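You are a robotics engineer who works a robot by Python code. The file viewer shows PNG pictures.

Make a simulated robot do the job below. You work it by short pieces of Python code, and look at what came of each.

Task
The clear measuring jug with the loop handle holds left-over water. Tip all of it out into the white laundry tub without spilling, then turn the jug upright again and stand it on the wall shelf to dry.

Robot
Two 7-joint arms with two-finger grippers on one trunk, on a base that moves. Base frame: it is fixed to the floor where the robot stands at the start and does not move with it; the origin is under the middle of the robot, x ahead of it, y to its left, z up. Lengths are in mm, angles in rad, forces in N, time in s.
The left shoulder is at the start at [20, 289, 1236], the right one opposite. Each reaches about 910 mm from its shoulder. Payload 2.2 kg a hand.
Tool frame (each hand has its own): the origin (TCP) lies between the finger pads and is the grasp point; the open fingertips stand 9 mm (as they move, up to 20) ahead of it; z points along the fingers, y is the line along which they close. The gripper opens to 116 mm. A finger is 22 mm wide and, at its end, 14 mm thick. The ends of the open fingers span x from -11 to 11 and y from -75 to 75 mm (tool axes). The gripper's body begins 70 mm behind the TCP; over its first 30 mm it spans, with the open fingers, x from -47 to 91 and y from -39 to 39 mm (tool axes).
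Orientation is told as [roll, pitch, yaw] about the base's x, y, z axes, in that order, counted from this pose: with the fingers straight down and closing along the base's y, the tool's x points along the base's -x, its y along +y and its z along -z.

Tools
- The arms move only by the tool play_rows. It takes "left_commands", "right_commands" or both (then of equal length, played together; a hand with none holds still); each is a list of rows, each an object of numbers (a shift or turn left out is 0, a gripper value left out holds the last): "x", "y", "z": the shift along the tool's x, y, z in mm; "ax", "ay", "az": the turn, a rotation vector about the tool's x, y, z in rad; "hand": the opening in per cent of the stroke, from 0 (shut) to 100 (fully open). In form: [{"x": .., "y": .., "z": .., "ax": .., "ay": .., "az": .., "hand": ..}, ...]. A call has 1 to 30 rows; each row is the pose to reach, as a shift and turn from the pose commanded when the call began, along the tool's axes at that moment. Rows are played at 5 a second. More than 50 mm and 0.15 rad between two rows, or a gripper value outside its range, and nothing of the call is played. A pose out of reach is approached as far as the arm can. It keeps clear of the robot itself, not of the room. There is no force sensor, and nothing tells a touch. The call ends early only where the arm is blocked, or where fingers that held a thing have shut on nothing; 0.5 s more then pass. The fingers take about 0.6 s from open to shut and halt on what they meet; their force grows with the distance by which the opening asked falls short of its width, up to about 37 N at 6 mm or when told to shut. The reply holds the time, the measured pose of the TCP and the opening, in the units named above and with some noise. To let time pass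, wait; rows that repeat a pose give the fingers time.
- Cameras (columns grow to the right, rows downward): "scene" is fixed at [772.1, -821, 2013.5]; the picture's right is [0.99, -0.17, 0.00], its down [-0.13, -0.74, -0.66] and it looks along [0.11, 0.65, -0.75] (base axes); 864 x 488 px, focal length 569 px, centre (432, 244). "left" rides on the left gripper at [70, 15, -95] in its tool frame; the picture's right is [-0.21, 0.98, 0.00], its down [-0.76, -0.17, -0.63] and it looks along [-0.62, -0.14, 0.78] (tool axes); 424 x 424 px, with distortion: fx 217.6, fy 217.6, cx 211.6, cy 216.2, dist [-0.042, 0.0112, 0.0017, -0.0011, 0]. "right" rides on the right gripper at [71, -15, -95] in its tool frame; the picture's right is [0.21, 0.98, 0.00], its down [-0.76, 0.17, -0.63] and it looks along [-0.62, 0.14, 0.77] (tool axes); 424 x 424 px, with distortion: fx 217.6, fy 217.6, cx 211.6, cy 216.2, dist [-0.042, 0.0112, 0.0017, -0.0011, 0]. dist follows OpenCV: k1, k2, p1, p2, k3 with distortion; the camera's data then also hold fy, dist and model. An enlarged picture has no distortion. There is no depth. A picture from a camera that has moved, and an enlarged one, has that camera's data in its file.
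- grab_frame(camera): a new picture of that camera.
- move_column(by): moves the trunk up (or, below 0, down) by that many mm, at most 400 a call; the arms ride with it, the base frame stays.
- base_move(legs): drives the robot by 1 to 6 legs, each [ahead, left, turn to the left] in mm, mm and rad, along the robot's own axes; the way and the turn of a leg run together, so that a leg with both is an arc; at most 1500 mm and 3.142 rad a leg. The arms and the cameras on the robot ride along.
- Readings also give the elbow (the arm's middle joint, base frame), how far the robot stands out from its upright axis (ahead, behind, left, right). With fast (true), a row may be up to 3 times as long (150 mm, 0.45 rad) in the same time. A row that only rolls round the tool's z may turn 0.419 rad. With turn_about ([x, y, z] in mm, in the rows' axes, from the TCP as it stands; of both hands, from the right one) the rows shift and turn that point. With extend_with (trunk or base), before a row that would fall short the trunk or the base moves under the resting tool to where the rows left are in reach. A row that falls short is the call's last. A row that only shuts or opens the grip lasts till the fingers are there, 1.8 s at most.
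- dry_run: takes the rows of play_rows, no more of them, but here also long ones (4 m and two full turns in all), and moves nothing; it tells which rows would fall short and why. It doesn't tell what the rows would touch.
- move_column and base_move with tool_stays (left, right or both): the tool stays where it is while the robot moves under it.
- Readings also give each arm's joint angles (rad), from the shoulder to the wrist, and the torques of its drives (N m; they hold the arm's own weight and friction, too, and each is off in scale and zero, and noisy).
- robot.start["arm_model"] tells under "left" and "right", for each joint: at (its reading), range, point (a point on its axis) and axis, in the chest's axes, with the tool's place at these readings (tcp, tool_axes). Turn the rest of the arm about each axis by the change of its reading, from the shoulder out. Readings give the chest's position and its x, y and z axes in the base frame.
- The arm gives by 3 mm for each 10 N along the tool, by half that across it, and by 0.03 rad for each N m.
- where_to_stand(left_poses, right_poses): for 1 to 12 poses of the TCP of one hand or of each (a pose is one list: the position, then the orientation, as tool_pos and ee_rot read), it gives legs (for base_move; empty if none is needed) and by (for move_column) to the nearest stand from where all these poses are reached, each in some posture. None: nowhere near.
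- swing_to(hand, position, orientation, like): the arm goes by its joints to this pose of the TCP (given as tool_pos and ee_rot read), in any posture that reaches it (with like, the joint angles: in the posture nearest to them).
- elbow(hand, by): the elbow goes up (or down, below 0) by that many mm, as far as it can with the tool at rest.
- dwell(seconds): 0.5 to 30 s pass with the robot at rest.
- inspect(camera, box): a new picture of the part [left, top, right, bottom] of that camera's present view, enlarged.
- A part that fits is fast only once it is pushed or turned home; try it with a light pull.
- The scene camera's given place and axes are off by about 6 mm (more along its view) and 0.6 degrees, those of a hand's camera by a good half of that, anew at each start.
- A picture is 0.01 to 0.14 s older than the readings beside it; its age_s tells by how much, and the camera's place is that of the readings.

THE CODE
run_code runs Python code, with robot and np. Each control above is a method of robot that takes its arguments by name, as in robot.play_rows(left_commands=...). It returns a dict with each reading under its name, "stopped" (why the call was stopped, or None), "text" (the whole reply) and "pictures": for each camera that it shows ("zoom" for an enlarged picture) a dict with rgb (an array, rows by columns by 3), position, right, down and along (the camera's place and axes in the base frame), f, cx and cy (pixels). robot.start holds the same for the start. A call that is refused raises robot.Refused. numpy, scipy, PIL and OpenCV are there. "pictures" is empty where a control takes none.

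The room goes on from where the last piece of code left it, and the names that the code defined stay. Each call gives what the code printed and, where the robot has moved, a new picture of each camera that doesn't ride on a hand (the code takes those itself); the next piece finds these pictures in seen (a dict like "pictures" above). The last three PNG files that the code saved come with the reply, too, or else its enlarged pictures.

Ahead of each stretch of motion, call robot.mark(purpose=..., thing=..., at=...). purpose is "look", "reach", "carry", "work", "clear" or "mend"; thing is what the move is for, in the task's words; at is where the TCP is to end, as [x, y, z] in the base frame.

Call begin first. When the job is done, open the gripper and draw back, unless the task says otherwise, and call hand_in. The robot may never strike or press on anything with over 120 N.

Request:
begin()

```text
The code runs in /workdir/runs/start0.
time: 0.0
left_tool_pos: [517.5, 18.2, 998.3]
left_ee_rot: [-0.001, 0.0, 0.002]
left_width: 114.4
left_joint angles: [2.138, -0.106, 0.661, 1.477, -0.672, -0.862, 0.948]
left_joint torques: [16.51, 5.87, 3.99, -7.87, -0.03, -0.1, -0.09]
left_elbow: [336.9, 230.1, 1407.7]
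right_tool_pos: [460.9, -478.9, 998.6]
right_ee_rot: [0.001, 0.002, 0.0]
right_width: 114.4
right_joint angles: [2.468, 0.412, -0.195, 1.841, -0.351, -0.572, -0.117]
right_joint torques: [13.93, -9.03, 1.93, -3.53, 0.11, 0.03, 0.05]
right_elbow: [249.2, -438.9, 1473.8]
trunk travel left (down, up): [-379.0, 111.0]
robot x, y, heading: [4.9, -0.0, 0.002]
stands out: [574.0, 275.0, 349.0, 554.0]
chest position: [5.4, -3.5, 1235.9]
chest axes: [[1.0, 0.0, -0.0044], [0.0, 1.0, 0.0026], [0.0044, -0.0026, 1.0]]
at 0 s; pictures: scene
```

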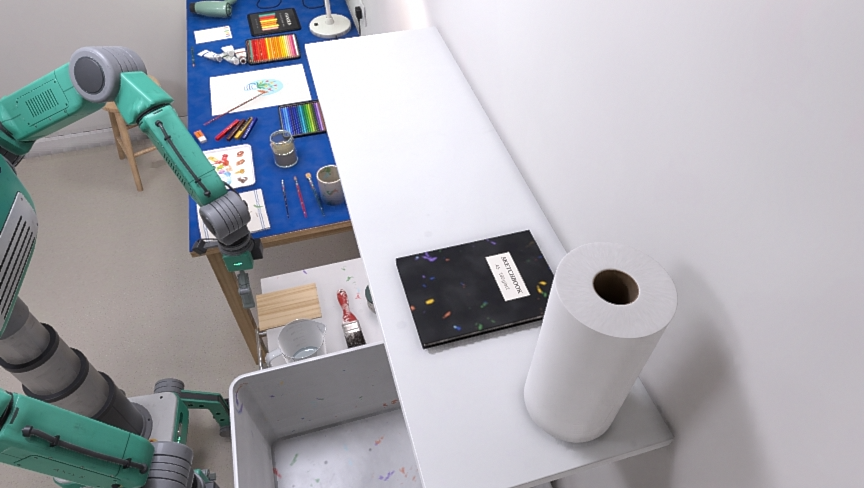

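```python
from PIL import Image
import json
print({k:v for k,v in robot.start.items() if k not in('pictures',)})
def save(p,name,scale=1):
    im=Image.fromarray(np.asarray(p['rgb']).astype(np.uint8))
    if scale!=1: im=im.resize((int(im.width*scale),int(im.height*scale)),Image.LANCZOS)
    im.save(name)
S0=robot.start['pictures']['scene']
print({k:v for k,v in S0.items() if k!='rgb'})
L0=robot.grab_frame(camera='left')['pictures']['left']
R0=robot.grab_frame(camera='right')['pictures']['right']
Z0=robot.inspect(camera='scene',box=[240,270,380,390])['pictures']['zoom']
save(L0,'l0.png',2);save(R0,'r0.png',2);save(Z0,'z0.png')
for p in (L0,R0,Z0): print({k:v for k,v in p.items() if k!='rgb'},p['rgb'].shape)
```

```text
{'stopped': None, 'text': 'time: 0.0\nleft_tool_pos: [517.5, 18.2, 998.3]\nleft_ee_rot: [-0.001, 0.0, 0.002]\nleft_width: 114.4\nleft_joint angles: [2.138, -0.106, 0.661, 1.477, -0.672, -0.862, 0.948]\nleft_joint torques: [16.51, 5.87, 3.99, -7.87, -0.03, -0.1, -0.09]\nleft_elbow: [336.9, 230.1, 1407.7]\nright_tool_pos: [460.9, -478.9, 998.6]\nright_ee_rot: [0.001, 0.002, 0.0]\nright_width: 114.4\nright_joint angles: [2.468, 0.412, -0.195, 1.841, -0.351, -0.572, -0.117]\nright_joint torques: [13.93, -9.03, 1.93, -3.53, 0.11, 0.03, 0.05]\nright_elbow: [249.2, -438.9, 1473.8]\ntrunk travel left (down, up): [-379.0, 111.0]\nrobot x, y, heading: [4.9, -0.0, 0.002]\nstands out: [574.0, 275.0, 349.0, 554.0]\nchest position: [5.4, -3.5, 1235.9]\nchest axes: [[1.0, 0.0, -0.0044], [0.0, 1.0, 0.0026], [0.0044, -0.0026, 1.0]]', 'time': 0.0, 'left_tool_pos': [517.5, 18.2, 998.3], 'left_ee_rot': [-0.001, 0.0, 0.002], 'left_width': 114.4, 'left_joint angles': [2.138, -0.106, 0.661, 1.477, -0.672, -0.862, 0.948], 'left_joint torques': [16.51, 5.87, 3.99, -7.87, -0.03, -0.1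, -0.09], 'left_elbow': [336.9, 230.1, 1407.7], 'right_tool_pos': [460.9, -478.9, 998.6], 'right_ee_rot': [0.001, 0.002, 0.0], 'right_width': 114.4, 'right_joint angles': [2.468, 0.412, -0.195, 1.841, -0.351, -0.572, -0.117], 'right_joint torques': [13.93, -9.03, 1.93, -3.53, 0.11, 0.03, 0.05], 'right_elbow': [249.2, -438.9, 1473.8], 'trunk travel left (down, up)': [-379.0, 111.0], 'robot x, y, heading': [4.9, -0.0, 0.002], 'stands out': [574.0, 275.0, 349.0, 554.0], 'chest position': [5.4, -3.5, 1235.9], 'chest axes': [[1.0, 0.0, -0.0044], [0.0, 1.0, 0.0026], [0.0044, -0.0026, 1.0]], 'arm_model': {'left': {'at': [2.1375, -0.10716, 0.66096, 1.4769, -0.67213, -0.86219, 0.94806], 'range': [[-1.15192, 2.96706], [-0.40143, 2.56563], [-2.56563, 2.56563], [0.03491, 2.51327], [-2.86234, 2.86234], [-2.00713, 2.00713], [-3.00197, 3.00197]], 'point': [[14.5, 218.8, 0.5], [14.5, 291.8, 0.4], [105.9, 280.2, 59.1], [330.6, 234.2, 174.3], [403.8, 166.1, 123.8], [506.2, 24.5, -23.5], [506.6, 24.3, -78.5]], 'axis': [[0.0, -1.0, 0.0026], [-0.5406, 0.0022, 0.8413], [-0.8365, 0.1056, -0.5377], [0.4029, 0.7836, -0.4729], [-0.4482, 0.6194, 0.6446], [-0.8122, -0.5834, -0.0041], [-0.0081, 0.0043, 1.0]], 'slides': [False, False, False, False, False, False, False], 'tcp': [507.9, 23.7, -231.1], 'tool_axes': [[-1.0, -0.0001, -0.0081], [-0.0001, 1.0, -0.0043], [0.0081, -0.0043, -1.0]]}, 'right': {'at': [2.46842, 0.41277, -0.19583, 1.84062, -0.35133, -0.57177, -0.11781], 'range': [[-1.15192, 2.96706], [-0.40143, 2.56563], [-2.56563, 2.56563], [0.03491, 2.51327], [-2.86234, 2.86234], [-2.00713, 2.00713], [-3.00197, 3.00197]], 'point': [[14.5, -212.5, 1.7], [14.5, -285.4, 1.8], [76.6, -329.0, 80.4], [243.8, -436.4, 242.9], [325.4, -457.1, 169.1], [449.6, -472.4, -22.1], [450.0, -472.6, -77.1]], 'axis':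 [[0.0, -1.0, 0.0026], [0.7846, -0.0016, -0.62], [0.5679, -0.3993, 0.7197], [0.3966, 0.899, 0.1858], [0.5437, -0.067, -0.8366], [-0.1178, -0.993, 0.003], [0.0076, -0.0039, -1.0]], 'slides': [False, False, False, False, False, False, False], 'tcp': [451.2, -473.2, -229.7], 'tool_axes': [[-1.0, 0.0002, -0.0076], [0.0002, 1.0, -0.0039], [0.0076, -0.0039, -1.0]]}}}
{'position': array([ 772.1, -821. , 2013.5]), 'right': array([ 0.9852, -0.1713,  0.    ]), 'down': array([-0.1285, -0.7388, -0.6615]), 'along': array([ 0.1133,  0.6517, -0.7499]), 'f': 569.2, 'cx': 432.0, 'cy': 244.0, 'age_s': 0.077}
{'position': array([ 446.3,   33.5, 1094. ]), 'right': array([ 2.153e-01,  9.765e-01, -2.000e-04]), 'down': array([ 0.7578, -0.167 ,  0.6308]), 'along': array([ 0.6159, -0.136 , -0.7759]), 'f': 217.6, 'cx': 211.6, 'cy': 216.2, 'fy': 217.6, 'dist': array([-0.042 ,  0.0112,  0.0017, -0.0011,  0.    ]), 'model': 'radial', 'age_s': 0.023} (424, 424, 3)
{'position': array([ 389.7, -494. , 1093.9]), 'right': array([-2.159e-01,  9.764e-01,  8.000e-04]), 'down': array([0.7566, 0.1668, 0.6322]), 'along': array([ 0.6172,  0.1371, -0.7748]), 'f': 217.6, 'cx': 211.6, 'cy': 216.2, 'fy': 217.6, 'dist': array([-0.042 ,  0.0112,  0.0017, -0.0011,  0.    ]), 'model': 'radial', 'age_s': 0.03} (424, 424, 3)
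{'position': array([ 772.1, -821. , 2013.5]), 'right': array([ 0.9852, -0.1713,  0.    ]), 'down': array([-0.1285, -0.7388, -0.6615]), 'along': array([ 0.1133,  0.6517, -0.7499]), 'f': 2314.6, 'cx': 928.1, 'cy': -105.7, 'age_s': 0.077} (488, 864, 3)
at 0 s; pictures: l0.png, r0.png, z0.png
```

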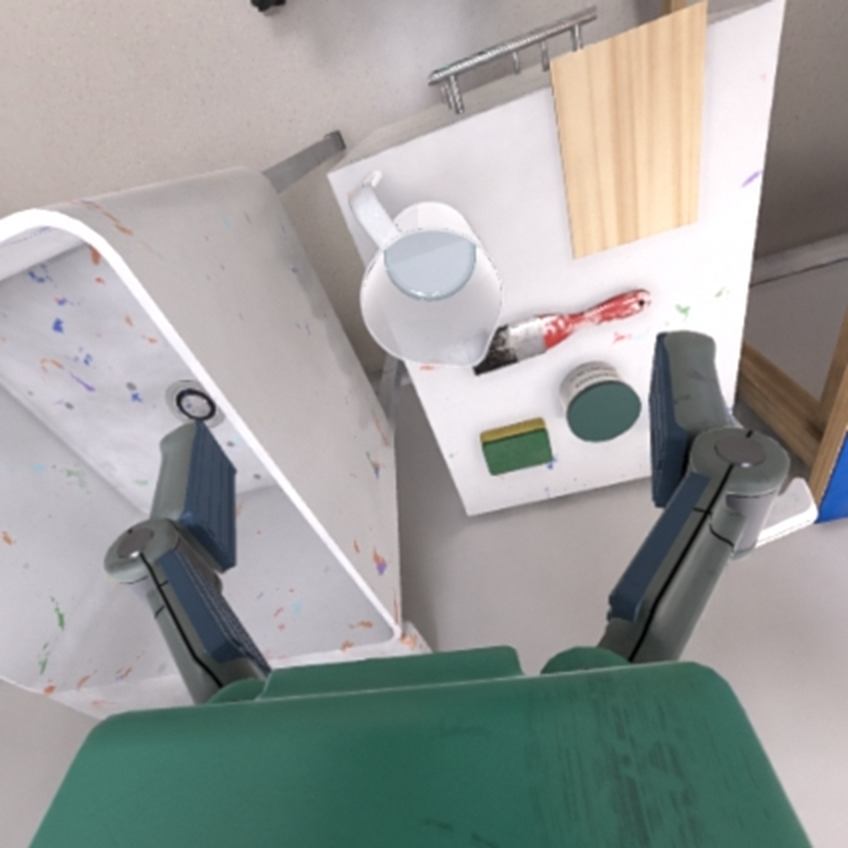

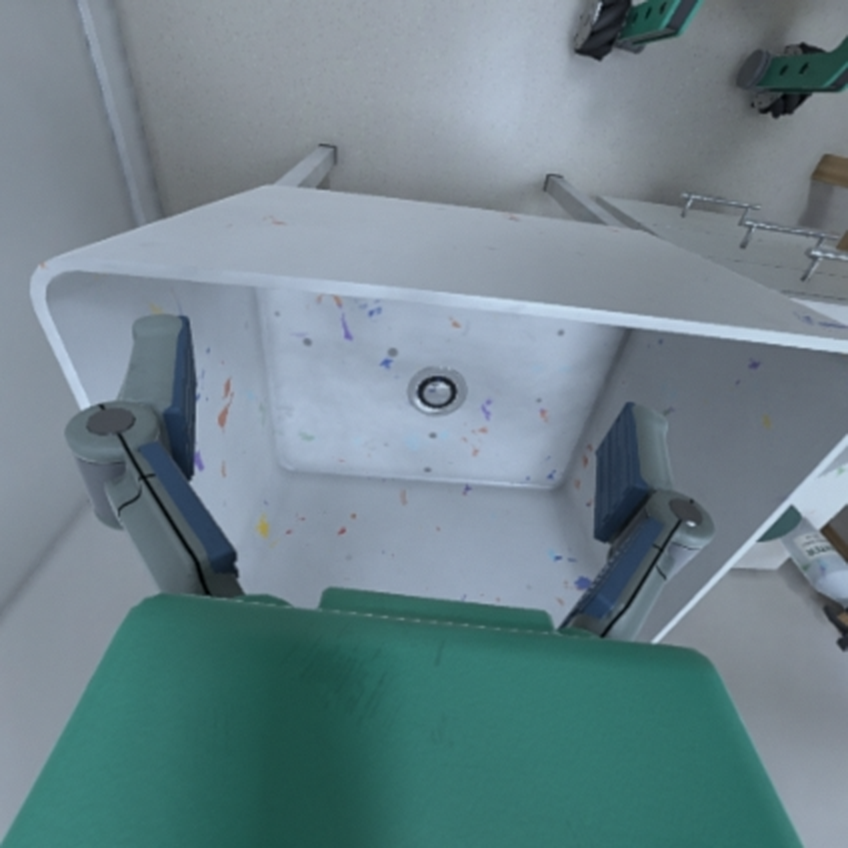

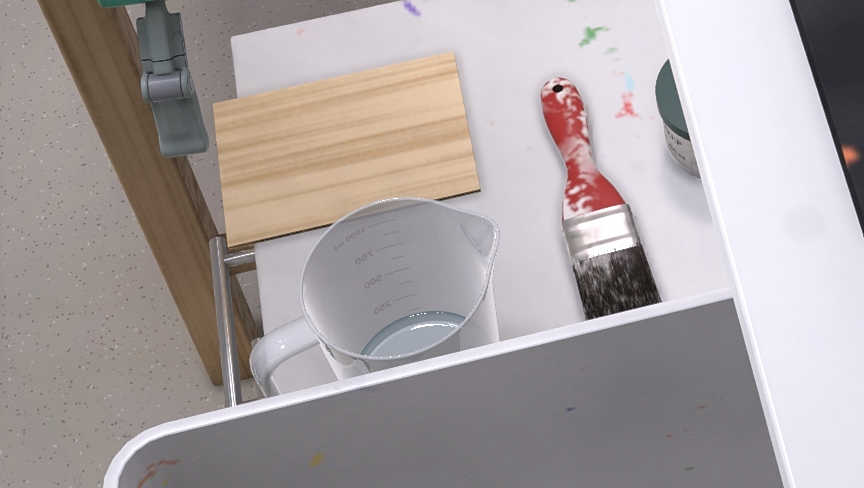

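```python
ZL=robot.inspect(camera='left',box=[155,75,275,195])['pictures']['zoom']
ZS=robot.inspect(camera='scene',box=[225,300,369,381])['pictures']['zoom']
S1=robot.grab_frame(camera='scene')['pictures']['scene']
save(ZL,'zl.png',2);save(ZS,'zs.png',1.5);save(S1,'s1.png',2)
for p in (ZL,ZS): print({k:v for k,v in p.items() if k!='rgb'},p['rgb'].shape)
```

```text
{'position': array([ 446.3,   33.5, 1094. ]), 'right': array([ 2.153e-01,  9.765e-01, -2.000e-04]), 'down': array([ 0.7578, -0.167 ,  0.6308]), 'along': array([ 0.6159, -0.136 , -0.7759]), 'f': 747.9, 'cx': 199.5, 'cy': 496.8, 'age_s': 0.023} (424, 424, 3)
{'position': array([ 772.1, -821. , 2013.5]), 'right': array([ 0.9852, -0.1713,  0.    ]), 'down': array([-0.1285, -0.7388, -0.6615]), 'along': array([ 0.1133,  0.6517, -0.7499]), 'f': 3415.0, 'cx': 1242.0, 'cy': -335.0, 'age_s': 0.077} (488, 864, 3)
at 0 s; pictures: zl.png, zs.png, s1.png
```

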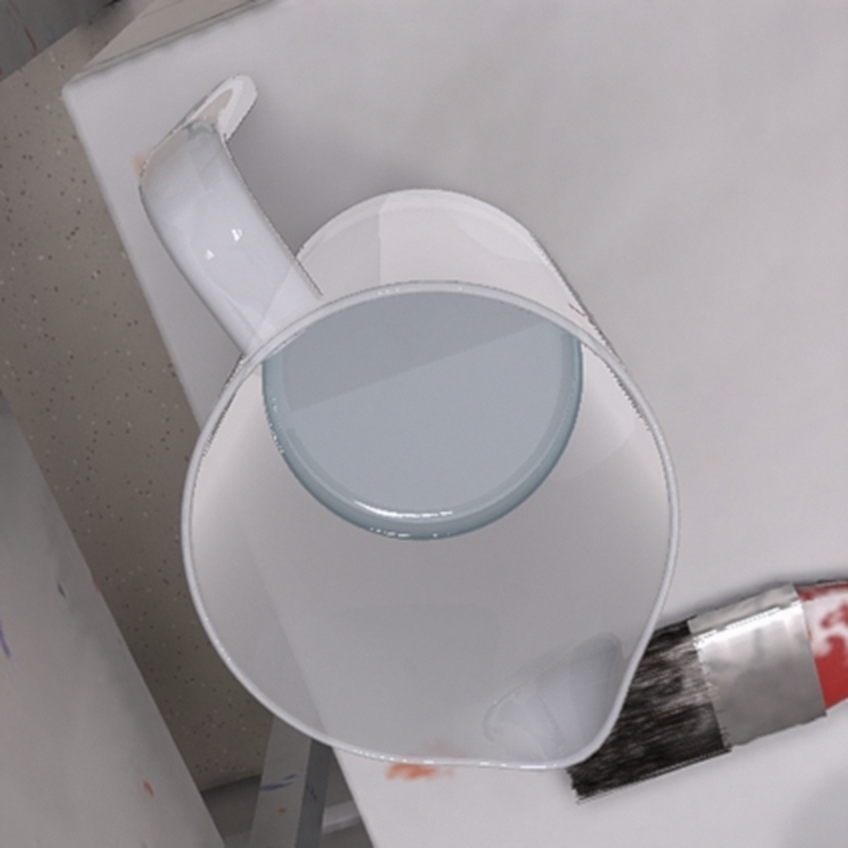

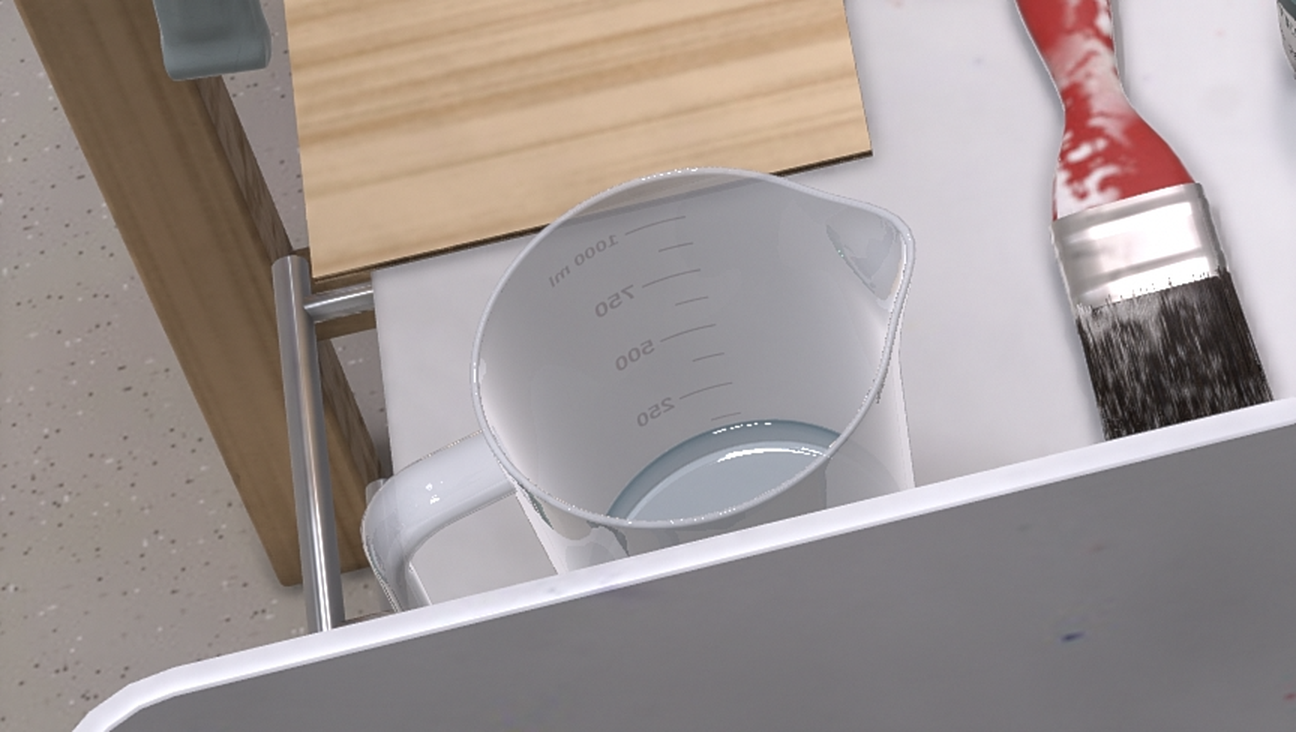

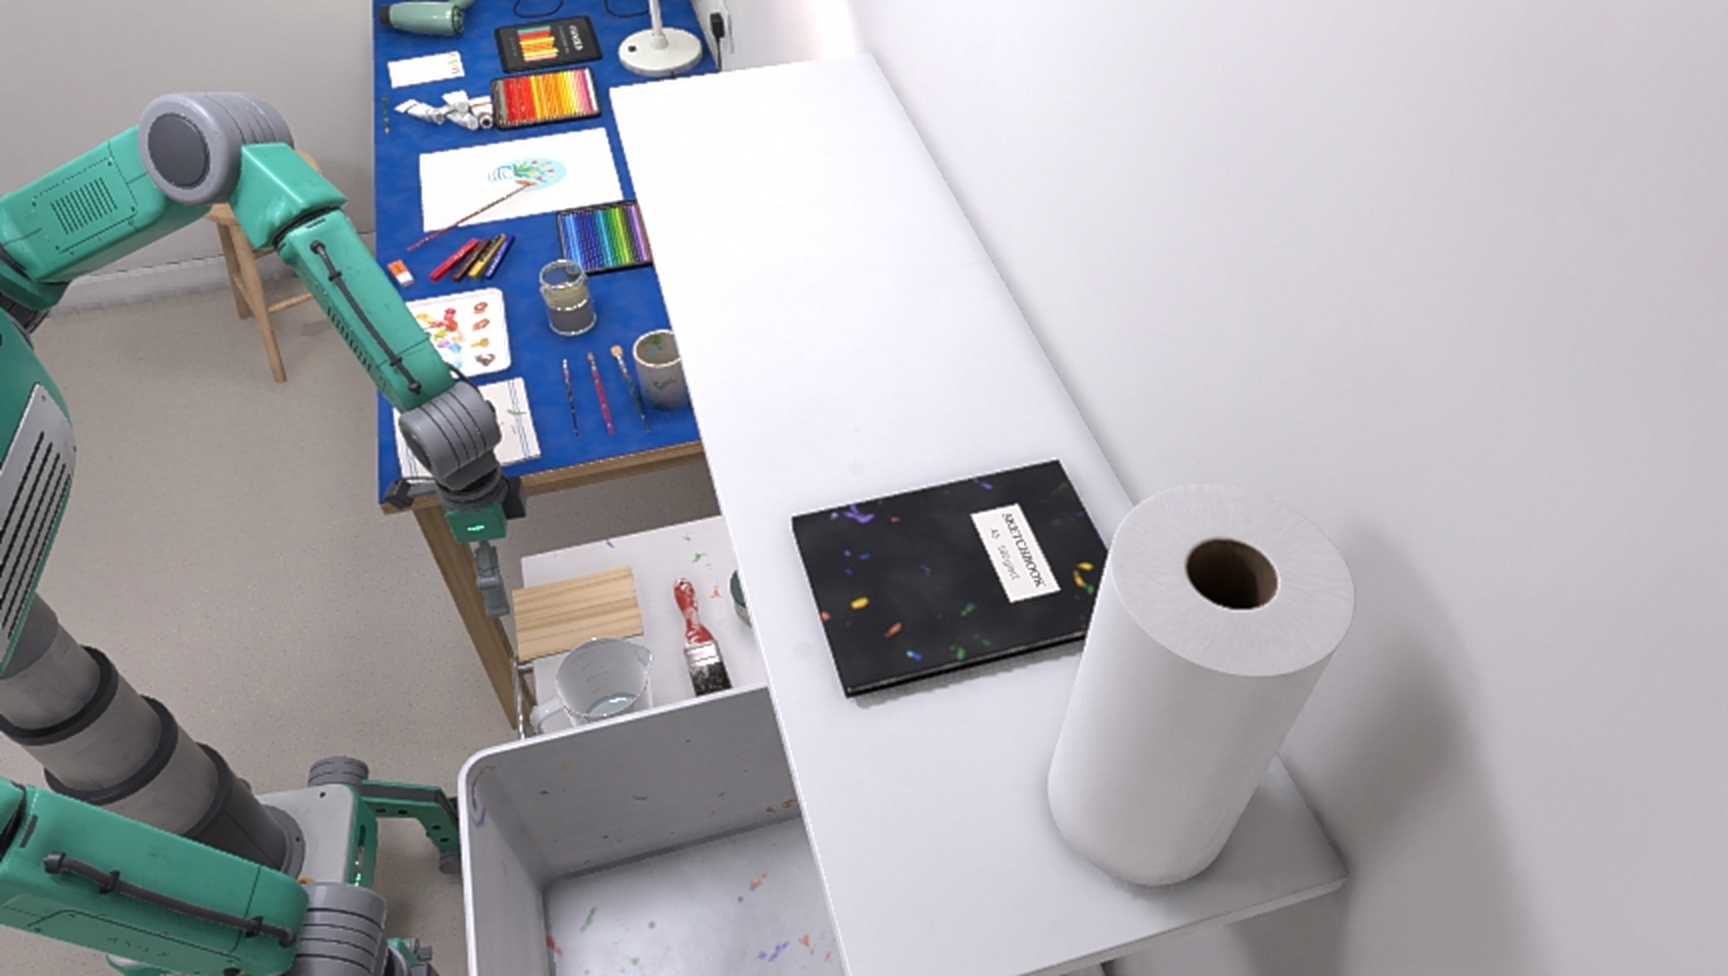

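```python
import cv2
from scipy.spatial.transform import Rotation as Rot
from scipy.optimize import least_squares
def ray(p,u,v,s=1):
    u=u/s; v=v/s
    if p.get('dist') is not None:
        K=np.array([[p['f'],0,p['cx']],[0,p.get('fy',p['f']),p['cy']],[0,0,1.]])
        x,y=cv2.undistortPoints(np.array([[[u,v]]],float),K,np.array(p['dist'],float))[0,0]
    else:
        x=(u-p['cx'])/p['f']; y=(v-p['cy'])/p['f']
    d=np.array(p['along'])+x*np.array(p['right'])+y*np.array(p['down'])
    return np.array(p['position'],float), d/np.linalg.norm(d)
def proj(p,X,s=1):
    X=np.atleast_2d(X)-np.array(p['position'])
    M=np.array([p['right'],p['down'],p['along']]).T
    c=np.linalg.solve(M,X.T).T
    x=c[:,0]/c[:,2]; y=c[:,1]/c[:,2]
    if p.get('dist') is not None:
        k1,k2,p1,p2,k3=p['dist']; r2=x*x+y*y
        g=1+k1*r2+k2*r2**2+k3*r2**3
        x,y=x*g+2*p1*x*y+p2*(r2+2*x*x), y*g+p1*(r2+2*y*y)+2*p2*x*y
    return np.c_[(x*p['f']+p['cx'])*s,(y*p['f']+p['cy'])*s]
def tri(*rays):
    A=np.zeros((3,3));b=np.zeros(3)
    for o,d in rays:
        P=np.eye(3)-np.outer(d,d);A+=P;b+=P@o
    X=np.linalg.solve(A,b)
    return X,[round(float(np.linalg.norm(np.cross(X-o,d))),1) for o,d in rays]
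def onz(r,z):
    o,d=r; return o+d*(z-o[2])/d[2]
np.set_printoptions(precision=1,suppress=True)
print('spout',tri(ray(ZL,590,757,2),ray(ZS,905,222,1.5)))
print('board1',tri(ray(L0,573,259,2),ray(ZS,872,153,1.5)))
print('board2',tri(ray(L0,550,59,2),ray(ZS,314,277,1.5)))
print('board3',tri(ray(L0,697,222,2),ray(Z0,455,53)))
print('brush hole',tri(ray(L0,640,302,2),ray(Z0,557,89)))
print('drain',tri(ray(L0,196,404,2),ray(R0,437,391,2)))
print('tub corner',tri(ray(L0,50,215,2),ray(S1,470,759,2)))
rimL=[(185,530),(200,450),(245,365),(320,308),(430,285),(520,303),(600,350),(655,430),(675,520),(662,590),(215,640),(270,708),(340,748)]
rimS=[(476,380),(490,305),(545,230),(620,185),(700,170),(770,175),(490,435),(540,495),(600,520),(670,524),(750,503),(830,455),(880,380)]
for z in range(780,900,10):
    out=[]
    for p,pts,s in((ZL,rimL,2),(ZS,rimS,1.5)):
        P=np.array([onz(ray(p,u,v,s),z)[:2] for u,v in pts])
        f=least_squares(lambda c:np.linalg.norm(P-c[:2],axis=1)-c[2],[*P.mean(0),50])
        out.append((f.x,np.round(np.std(f.fun),2)))
    print(z,out)
```

```text
spout (array([641.3,  37.9, 765.2]), [1.8, 1.8])
board1 (array([617.4, 154.6, 634.7]), [0.3, 0.3])
board2 (array([445.6, 136.1, 639.3]), [3.9, 3.9])
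board3 (array([604.4, 275.6, 640.6]), [1.3, 1.3])
brush hole (array([677. , 225.5, 644.3]), [2.0, 2.0])
drain (array([ 746.4, -394. ,  545.7]), [2.7, 2.7])
tub corner (array([ 450.5, -149.1,  874.6]), [2.5, 2.5])
780 [(array([574.8,  11.7,  53.2]), np.float64(0.37)), (array([578.8,  -3.3,  58.1]), np.float64(0.41))]
790 [(array([570.7,  12.4,  51.5]), np.float64(0.36)), (array([580.4,  -9.9,  57.6]), np.float64(0.4))]
800 [(array([566.6,  13.1,  49.8]), np.float64(0.35)), (array([582. , -16.5,  57.1]), np.float64(0.4))]
810 [(array([562.5,  13.8,  48.1]), np.float64(0.33)), (array([583.5, -23.2,  56.7]), np.float64(0.4))]
820 [(array([558.4,  14.5,  46.4]), np.float64(0.32)), (array([585.1, -29.8,  56.2]), np.float64(0.39))]
830 [(array([554.3,  15.2,  44.7]), np.float64(0.31)), (array([586.7, -36.4,  55.7]), np.float64(0.39))]
840 [(array([550.2,  15.9,  43. ]), np.float64(0.3)), (array([588.2, -43.1,  55.2]), np.float64(0.39))]
850 [(array([546.1,  16.6,  41.3]), np.float64(0.29)), (array([589.8, -49.7,  54.8]), np.float64(0.38))]
860 [(array([542. ,  17.2,  39.6]), np.float64(0.27)), (array([591.4, -56.3,  54.3]), np.float64(0.38))]
870 [(array([537.9,  17.9,  37.9]), np.float64(0.26)), (array([592.9, -62.9,  53.8]), np.float64(0.38))]
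880 [(array([533.9,  18.6,  36.2]), np.float64(0.25)), (array([594.5, -69.6,  53.4]), np.float64(0.37))]
890 [(array([529.8,  19.3,  34.5]), np.float64(0.24)), (array([596.1, -76.2,  52.9]), np.float64(0.37))]
at 0 s; pictures: none, as the robot has not moved
```

```python
ZL2=robot.inspect(camera='left',box=[150,0,424,274])['pictures']['zoom']
ZR2=robot.inspect(camera='right',box=[254,60,424,230])['pictures']['zoom']
ZR3=robot.inspect(camera='right',box=[284,200,424,340])['pictures']['zoom']
save(ZL2,'a.png',2.5);save(ZR2,'b.png',2);save(ZR3,'c.png',2)
```

```text
at 0 s; pictures: a.png, b.png, c.png
```

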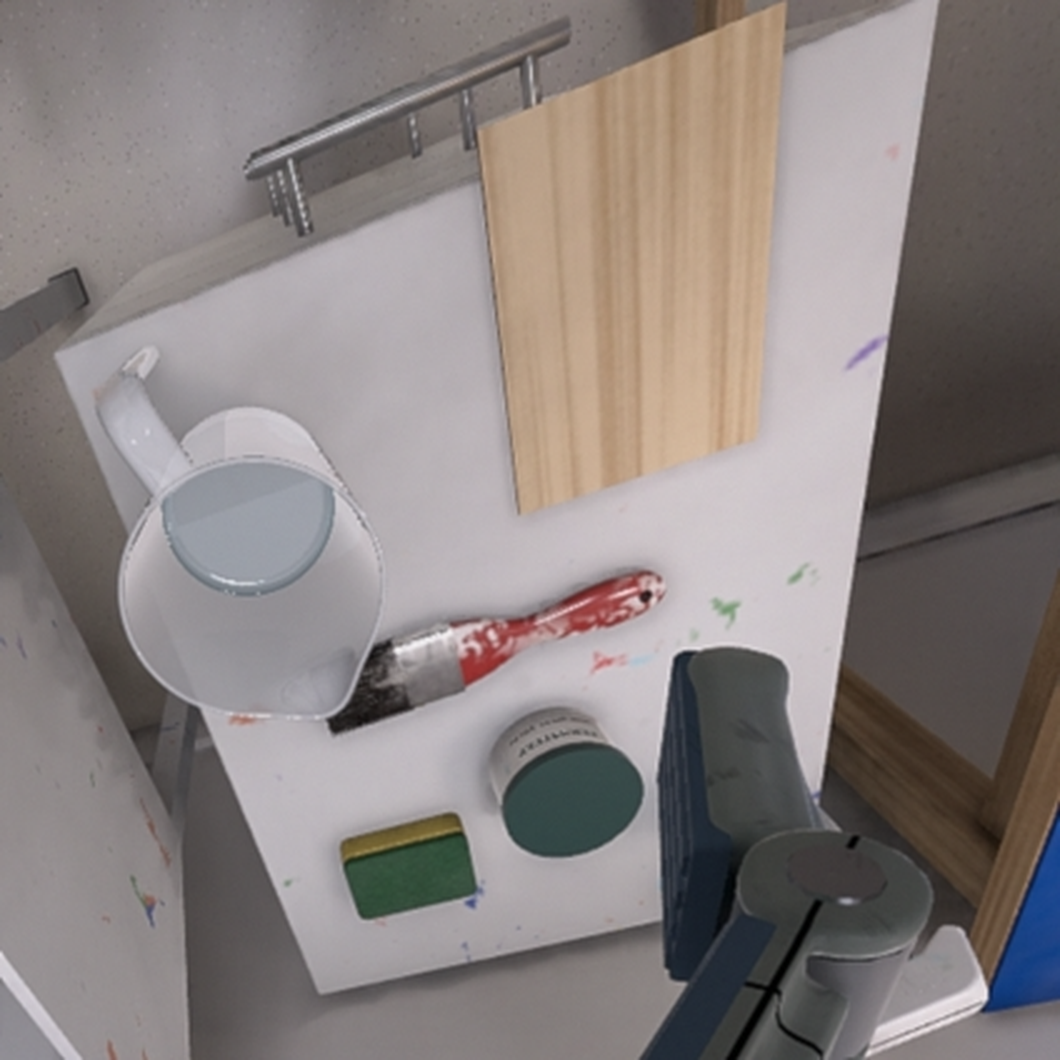

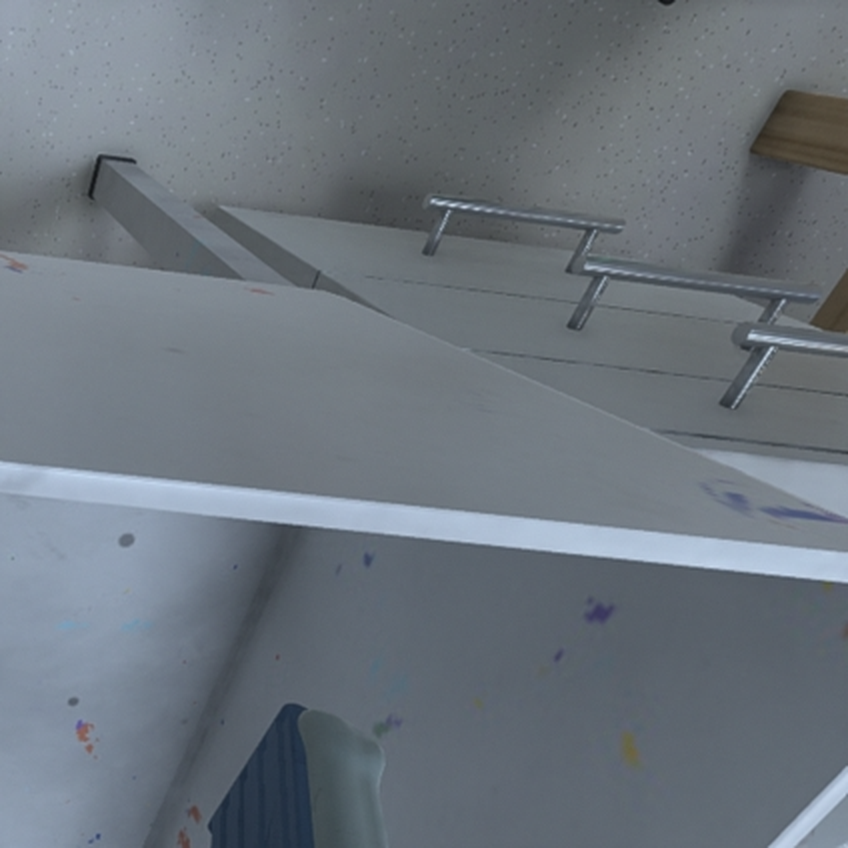

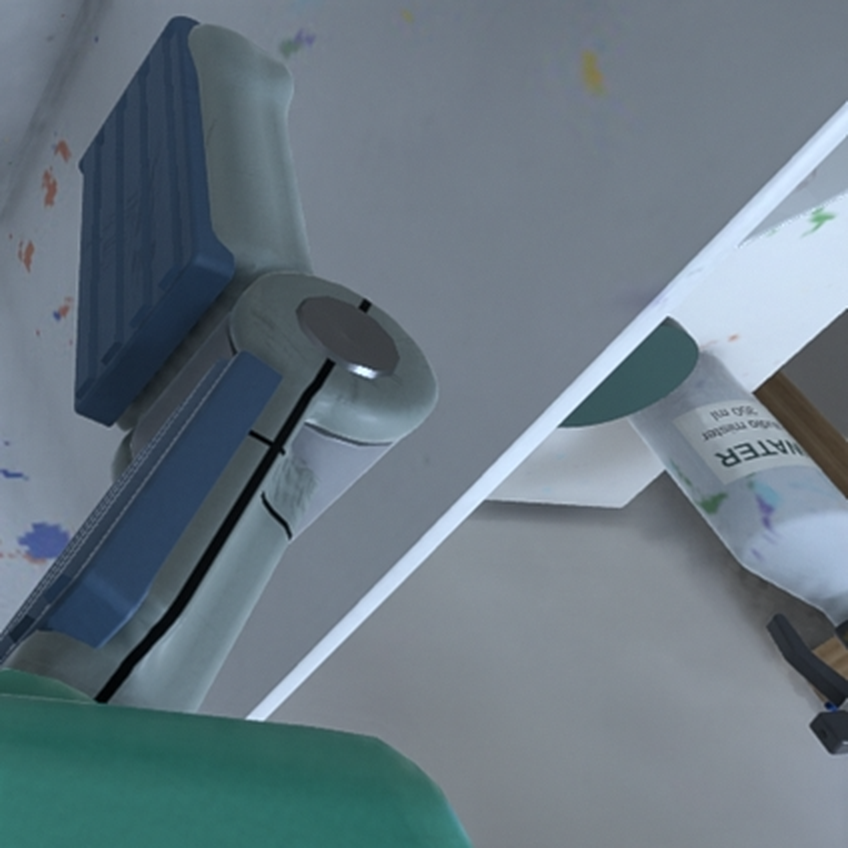

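```python
ZS2=robot.inspect(camera='scene',box=[380,215,680,385])['pictures']['zoom']
ZS3=robot.inspect(camera='scene',box=[170,225,330,315])['pictures']['zoom']
ZS4=robot.inspect(camera='scene',box=[160,0,500,192])['pictures']['zoom']
save(ZS2,'a.png',1.5);save(ZS3,'b.png',1.5);save(ZS4,'c.png',1.5)
```

```text
at 0 s; pictures: a.png, b.png, c.png
```

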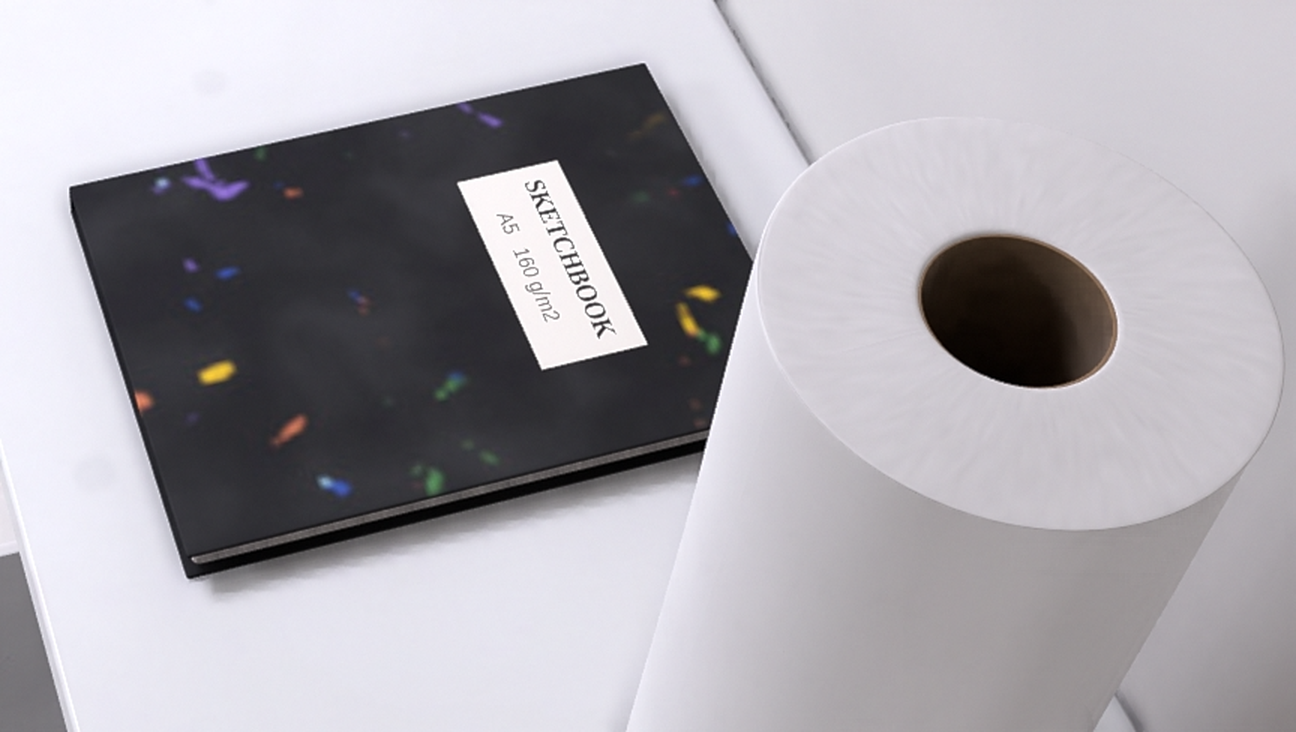

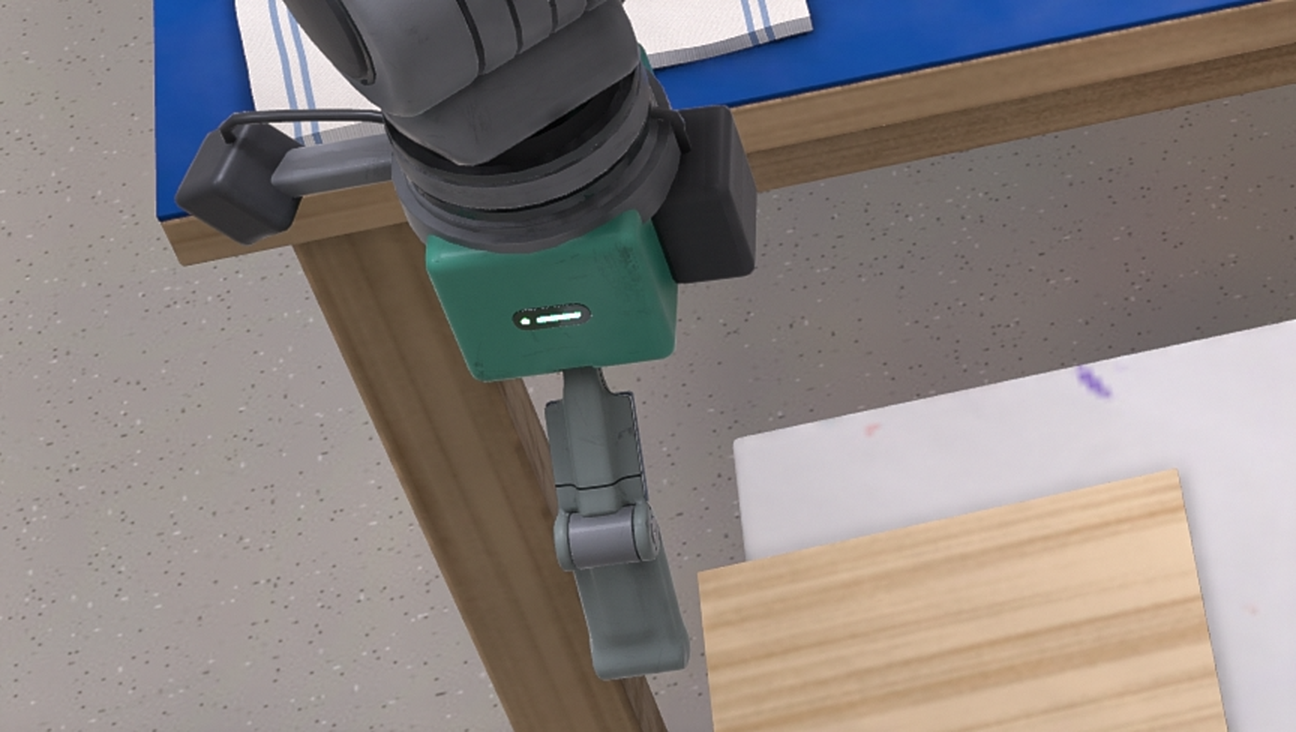

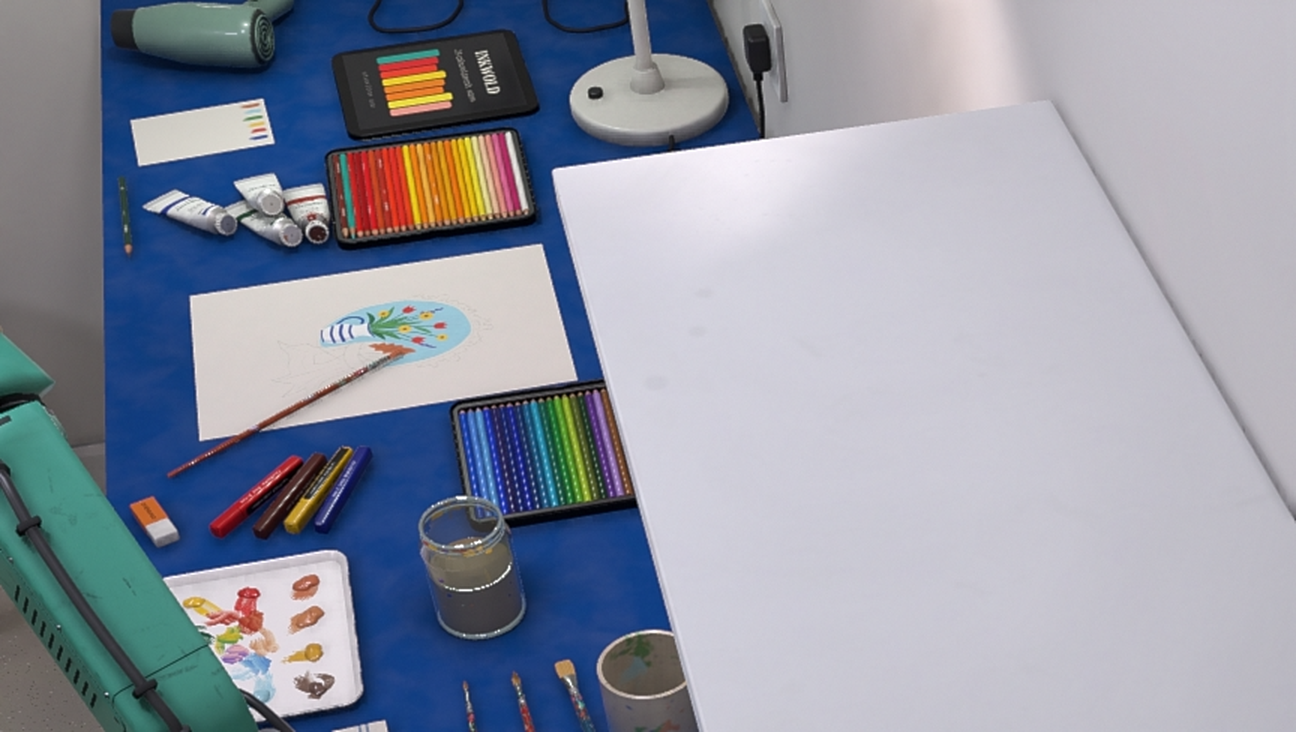

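```python
def adj(p,c):
    q=dict(p); R=Rot.from_rotvec(c[3:]).as_matrix()
    q['position']=np.array(p['position'])+c[:3]
    for k in('right','down','along'): q[k]=R@np.array(p[k])
    return q
# observations: name -> list of (cam, pic, u, v, s)
obs={
 'spout':[('l',ZL,590,757,2),('s',ZS,905,222,1.5)],
 'b1':[('l',ZL2,521,515,2.5),('s',ZS,872,151,1.5)],
 'b2':[('l',ZL2,479,128,2.5),('s',ZS,314,276,1.5)],
 'b3':[('l',ZL2,757,440,2.5),('s',ZS3,1177,469,1.5)],
 'b4':[('l',ZL2,785,1,2.5),('s',ZS3,698,573,1.5)],
 'hole':[('l',ZL2,646,597,2.5),('s',Z0,557.5,89,1)],
 'pink':[('l',ZL2,892,152,2.5),('s',ZS3,872,430,1.5)],
 'purple':[('l',ZL2,865,354,2.5),('s',ZS3,1094,382,1.5)],
 'green':[('l',ZL2,726,608,2.5),('s',Z0,591,35,1),('r',ZR3,820,218,2)],
 'drain':[('l',L0,196,404,2),('r',R0,437,391,2)],
 'foot':[('l',ZL2,77,268,2.5),('r',ZR2,135,158,2)],
 'foot2':[('l',ZL2,49,278,2.5),('r',ZR2,98,155,2)],
 'post':[('l',ZL2,305,233,2.5),('r',ZR2,728,404,2)],
 'barend':[('l',ZL2,569,33,2.5),('s',ZS,288,260,1.5)],
 'yellow':[('s',Z0,318,460,1),('r',ZR2,630,748,2)],
}
names=list(obs)
X0=np.array([tri(*[ray(p,u,v,s) for c,p,u,v,s in obs[n]])[0] for n in names])
for n in names: print(n,tri(*[ray(p,u,v,s) for c,p,u,v,s in obs[n]]))
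ci={'s':0,'l':1,'r':2}
def res(x):
    C=x[:18].reshape(3,6); X=x[18:].reshape(-1,3); r=[]
    for i,(sp,sa) in enumerate(((5,0.008),(2.5,0.004),(2.5,0.004))):
        r+=list(C[i,:3]/sp)+list(C[i,3:]/sa)
    for n,Xn in zip(names,X):
        for c,p,u,v,s in obs[n]:
            o,d=ray(adj(p,C[ci[c]]),u,v,s)
            r+=list(np.cross(Xn-o,d)/(0.0015*np.linalg.norm(Xn-o) if c!='s' else 0.8))
    r.append(X[names.index('foot')][2]/4); r.append(X[names.index('foot2')][2]/4)
    zs=[X[names.index(n)][2] for n in('pink','purple','green')]; r+=list((zs-np.mean(zs))/0.5)
    zs=[X[names.index(n)][2] for n in('b1','b2','b3','b4')]; r+=list((zs-np.mean(zs))/0.5)
    # fingertip outer edge of left hand
    o,d=ray(adj(ZS3,C[0]),642,674,1.5); e=np.cross(np.array([517.5,18.2-71,989.3])-o,d); r+=list(e/2)
    return np.array(r)
f=least_squares(res,np.r_[np.zeros(18),X0.ravel()],x_scale=np.r_[np.tile([1,1,1,.001,.001,.001],3),np.ones(X0.size)])
C=f.x[:18].reshape(3,6); print(f.cost,C[:,:3],np.degrees(C[:,3:])*10)
for n,Xn in zip(names,f.x[18:].reshape(-1,3)): print(n,Xn)
aS=lambda p:adj(p,C[0]); aL=lambda p:adj(p,C[1]); aR=lambda p:adj(p,C[2])
for z in range(745,780,5):
    out=[]
    for p,pts,s in((aL(ZL),rimL,2),(aS(ZS),rimS,1.5)):
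        P=np.array([onz(ray(p,u,v,s),z)[:2] for u,v in pts])
        g=least_squares(lambda c:np.linalg.norm(P-c[:2],axis=1)-c[2],[*P.mean(0),50])
        out.append(g.x)
    print(z,out)
zc=f.x[18:].reshape(-1,3)[names.index('pink')][2]
print('cab corners',[onz(ray(aL(ZL2),u,v,2.5),zc) for u,v in((55,353),(320,994),(938,0),(660,921))], onz(ray(aR(ZR3),622,507,2),zc), onz(ray(aS(ZS3),735,439,1.5),zc))
print('skirting', [onz(ray(aL(ZL2),u,v,2.5),0) for u,v in((868,512),(1058,455))])
for z in (1250,1300,1350,1400):
    P=[onz(ray(aS(S1),u,v,2),z) for u,v in((611,88),(873,55),(1346,873),(850,974))]
    B=[onz(ray(aS(ZS2),u,v,1.5),z+14) for u,v in((70,187),(645,63),(190,555))]
    print(z,P,np.linalg.norm(B[1]-B[0]).round(),np.linalg.norm(B[2]-B[0]).round(),B[0])
```

```text
spout (array([641.3,  37.9, 765.2]), [1.8, 1.8])
b1 (array([617.9, 156.6, 634.1]), [1.2, 1.2])
b2 (array([446.2, 135.8, 640.6]), [4.3, 4.3])
b3 (array([603.7, 274.4, 643.7]), [1.3, 1.3])
b4 (array([436.5, 242.2, 665.8]), [2.5, 2.5])
hole (array([677.9, 226. , 645.1]), [0.9, 0.9])
pink (array([494.5, 300.1, 659.2]), [1.1, 1.1])
purple (array([574.3, 318.6, 645.6]), [2.5, 2.5])
green (array([712.7, 293.3, 603.2]), [4.0, 13.2, 12.0])
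drain (array([ 746.4, -394. ,  545.7]), [2.7, 2.7])
foot (array([ 476.7, -154.9,   -8.7]), [1.4, 1.4])
foot2 (array([ 480.3, -189.1,   -9.5]), [0.2, 0.2])
post (array([475.8,  68.5, 505.6]), [0.3, 0.3])
barend (array([421.5, 193.1, 570.3]), [5.3, 5.3])
yellow (array([ 541.7, -143.7,  802.8]), [8.9, 8.9])
6.2920381133002214 [[ 3.4  2.5  1.6]
 [-0.1  0.5 -1.5]
 [ 0.6  1.   2.5]] [[-4.3 -3.9 -2.2]
 [ 1.4 -0.1 -1.2]
 [ 2.7 -0.6  0.4]]
spout [654.2  40.3 744.5]
b1 [631.1 167.3 600.6]
b2 [451.1 148.8 600.6]
b3 [617.7 296.8 600.7]
b4 [437.9 277.6 600.6]
hole [693.7 239.5 612.4]
pink [501.5 338.8 596.4]
purple [587.  348.1 596.5]
green [721.5 298.2 596.3]
drain [ 745.3 -390.1  548.1]
foot [ 477. -150.   -0.]
foot2 [ 480.5 -184.    -0.5]
post [475.7  69.8 513.5]
barend [424.3 213.2 518.7]
yellow [ 550.3 -140.7  797.2]
745 [array([588.4,  10.5,  58.8]), array([589.5,   9.7,  59.2])]
750 [array([586.3,  10.8,  58. ]), array([590.3,   6.5,  59. ])]
755 [array([584.3,  11.1,  57.1]), array([591. ,   3.2,  58.7])]
760 [array([582.2,  11.5,  56.3]), array([591.7,  -0. ,  58.5])]
765 [array([580.2,  11.8,  55.4]), array([592.5,  -3.3,  58.3])]
770 [array([578.1,  12.2,  54.6]), array([593.2,  -6.6,  58. ])]
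775 [array([576.1,  12.5,  53.7]), array([593.9,  -9.8,  57.8])]
cab corners [array([492.9, -73.5, 596.4]), array([1039.3,  -15.3,  596.4]), array([451.5, 343.7, 596.4]), array([1008.6,  286.7,  596.4])] [991.8 398.2 596.4] [449.5 343.5 596.4]
skirting [array([952.7, 776.6,   0. ]), array([929.5, 992.4,   0. ])]
1250 [array([ 697.9,  559.9, 1250. ]), array([1044.2,  588.6, 1250. ]), array([1164.8, -566.6, 1250. ]), array([ 816., -574., 1250.])] 246.0 175.0 [ 829.2 -197.1 1264. ]
1300 [array([ 702.9,  469.8, 1300. ]), array([1026.6,  496.6, 1300. ]), array([1139.4, -583.1, 1300. ]), array([ 813.4, -590. , 1300. ])] 230.0 163.0 [ 825.6 -238.5 1314. ]
1350 [array([ 708. ,  379.7, 1350. ]), array([1009.1,  404.7, 1350. ]), array([1113.9, -599.6, 1350. ]), array([ 810.7, -606. , 1350. ])] 213.0 152.0 [ 822.  -279.9 1364. ]
1400 [array([ 713.1,  289.6, 1400. ]), array([ 991.5,  312.7, 1400. ]), array([1088.5, -616. , 1400. ]), array([ 808.1, -622. , 1400. ])] 197.0 140.0 [ 818.4 -321.2 1414. ]
at 0 s; pictures: none, as the robot has not moved
```

```python
JC=np.array([589.,10.3,744.]); SP=np.array([654.2,40.3,744.5])
print('spout ang',np.degrees(np.arctan2(*(SP-JC)[[1,0]])),np.linalg.norm(SP-JC))
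print('handle root',tri(ray(aL(ZL),283,322,2),ray(aS(ZS),497,458,1.5)))
print('handle root edges',tri(ray(aL(ZL),245,352,2),ray(aS(ZS),514,490,1.5)),tri(ray(aL(ZL),321,297,2),ray(aS(ZS),480,431,1.5)))
print('handle bend',tri(ray(aL(ZL),175,155,2),ray(aS(ZS),375,540,1.5)))
ang=np.radians(24.7); e1=np.array([np.cos(ang),np.sin(ang),0]); e2=np.array([-np.sin(ang),np.cos(ang),0])
def onplane(r,off):
    o,d=r; t=(off-(o-JC)@e2)/(d@e2); X=o+t*d; return np.array([(X-JC)@e1,X[2]])
for w in (8,10,12):
  print(w,'near edge',[onplane(ray(aL(ZL),u,v,2),w) for u,v in((321,297),(280,243),(245,187),(225,145),(235,130),(257,97))])
  print(w,'far edge',[onplane(ray(aL(ZL),u,v,2),-w) for u,v in((245,352),(200,298),(160,240),(141,185),(160,148),(200,105),(228,78))])
  print(w,'scene near',[onplane(ray(aS(ZS),u,v,1.5),-w) for u,v in((514,492),(460,517),(425,540),(410,565),(428,602))])
  print(w,'scene far',[onplane(ray(aS(ZS),u,v,1.5),w) for u,v in((480,431),(430,455),(390,480),(365,515))])
# base of jug
P=np.array([onz(ray(aL(ZL),u,v,2),599)[:2] for u,v in((300,252),(335,215),(380,194),(430,189),(480,201),(525,230))])
print('base',least_squares(lambda c:np.linalg.norm(P-c[:2],axis=1)-c[2],[589,10,50]).x)
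for z in (860,870,880):
  print(z,'left rim L',[onz(ray(aL(L0),u,v,2),z)[:2] for u,v in((50,215),(110,255),(250,452),(390,637))],'S',[onz(ray(aS(S1),u,v,2),z)[:2] for u,v in((490,750),(765,687))],'R',[onz(ray(aR(R0),u,v,2),z)[:2] for u,v in((845,440),(657,640))])
  print('  front R',[onz(ray(aR(R0),u,v,2),z)[:2] for u,v in((40,280),(80,262),(400,294),(845,346),(85,405))],'S',[onz(ray(aS(S1),u,v,2),z)[:2] for u,v in((462,790),(469,970))],'back',[onz(ray(aL(L0),u,v,2),z)[:2] for u,v in((280,660),(60,695))])
```

```text
spout ang 24.70823233200595 71.77248776515975
handle root (array([534.2, -11.8, 732.3]), [0.0, 0.0])
handle root edges (array([538.8, -22.3, 731.1]), [0.1, 0.1]) (array([530.2,  -2.2, 733.2]), [0.6, 0.6])
handle bend (array([498.3, -26.8, 722.8]), [0.2, 0.2])
8 near edge [array([-53.3, 705.5]), array([-68.6, 706.5]), array([-81.9, 700. ]), array([-90.5, 688.7]), array([-89.8, 665.6]), array([-87.9, 605.4])]
8 far edge [array([-59.5, 733.6]), array([-74.6, 735.3]), array([-88.4, 731.2]), array([-97.8, 713.4]), array([-98.6, 673.4]), array([-95.7, 594.9]), array([-92.5, 525.7])]
8 scene near [array([-59.4, 729.2]), array([-75.5, 731.2]), array([-86.6, 729.3]), array([-92.9, 721.6]), array([-92.2, 699.7])]
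8 scene far [array([-59.9, 741. ]), array([-75. , 742.2]), array([-87.5, 740.6]), array([-97.3, 730.8])]
10 near edge [array([-55.1, 716.1]), array([-70., 717.]), array([-82.9, 710.7]), array([-91.3, 699.8]), array([-90.6, 677.3]), array([-88.8, 618.7])]
10 far edge [array([-58.2, 725.5]), array([-73.6, 727.3]), array([-87.7, 723.1]), array([-97.3, 704.9]), array([-98.1, 664. ]), array([-95.2, 583.7]), array([-91.9, 513. ])]
10 scene near [array([-59.6, 732.3]), array([-75.8, 734.3]), array([-86.8, 732.5]), array([-93.1, 724.7]), array([-92.4, 702.9])]
10 scene far [array([-59.7, 737.9]), array([-74.7, 739.2]), array([-87.3, 737.6]), array([-97.1, 727.8])]
12 near edge [array([-56.9, 726.7]), array([-71.4, 727.6]), array([-84. , 721.4]), array([-92.1, 710.8]), array([-91.4, 689. ]), array([-89.7, 632. ])]
12 far edge [array([-56.8, 717.5]), array([-72.6, 719.3]), array([-86.9, 715. ]), array([-96.8, 696.4]), array([-97.7, 654.6]), array([-94.6, 572.6]), array([-91.3, 500.2])]
12 scene near [array([-59.9, 735.5]), array([-76. , 737.4]), array([-87. , 735.6]), array([-93.3, 727.9]), array([-92.6, 706.1])]
12 scene far [array([-59.4, 734.9]), array([-74.5, 736.2]), array([-87.1, 734.5]), array([-96.9, 724.7])]
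base [586.6  10.7  48.1]
860 left rim L [array([ 452.8, -157.6]), array([ 477.1, -140.8]), array([ 621. , -131.7]), array([ 912. , -107.4])] S [array([ 480.7, -141.4]), array([ 793. , -113.1])] R [array([ 519. , -142.5]), array([ 832.3, -107. ])]
  front R [array([ 517. , -681.3]), array([ 501.9, -656.6]), array([ 484.1, -484.2]), array([ 454.2, -207. ]), array([ 604. , -678.8])] S [array([ 452.5, -185.4]), array([ 469.3, -381.3])] back [array([ 941.1, -254.3]), array([ 985.3, -613.1])]
870 left rim L [array([ 452.5, -149.4]), array([ 475.7, -133.2]), array([ 613.5, -124.5]), array([ 892. , -101.3])] S [array([ 483.3, -147.3]), array([ 792.9, -119.2])] R [array([ 513.6, -157.4]), array([ 813.6, -123.4])]
  front R [array([ 511.6, -673.3]), array([ 497.2, -649.7]), array([ 480.2, -484.6]), array([ 451.5, -219.1]), array([ 594.9, -670.9])] S [array([ 455.3, -190.9]), array([ 472., -385.])] back [array([ 919.8, -241.9]), array([ 962.1, -585.2])]
880 left rim L [array([ 452.3, -141.2]), array([ 474.4, -125.7]), array([ 606. , -117.4]), array([871.9, -95.2])] S [array([ 485.8, -153.1]), array([ 792.7, -125.3])] R [array([ 508.1, -172.2]), array([ 794.9, -139.7])]
  front R [array([ 506.3, -665.4]), array([ 492.5, -642.8]), array([ 476.2, -484.9]), array([ 448.8, -231.2]), array([ 585.9, -663. ])] S [array([ 458.1, -196.3]), array([ 474.6, -388.8])] back [array([ 898.5, -229.5]), array([ 938.9, -557.4])]
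at 0 s; pictures: none, as the robot has not moved
```

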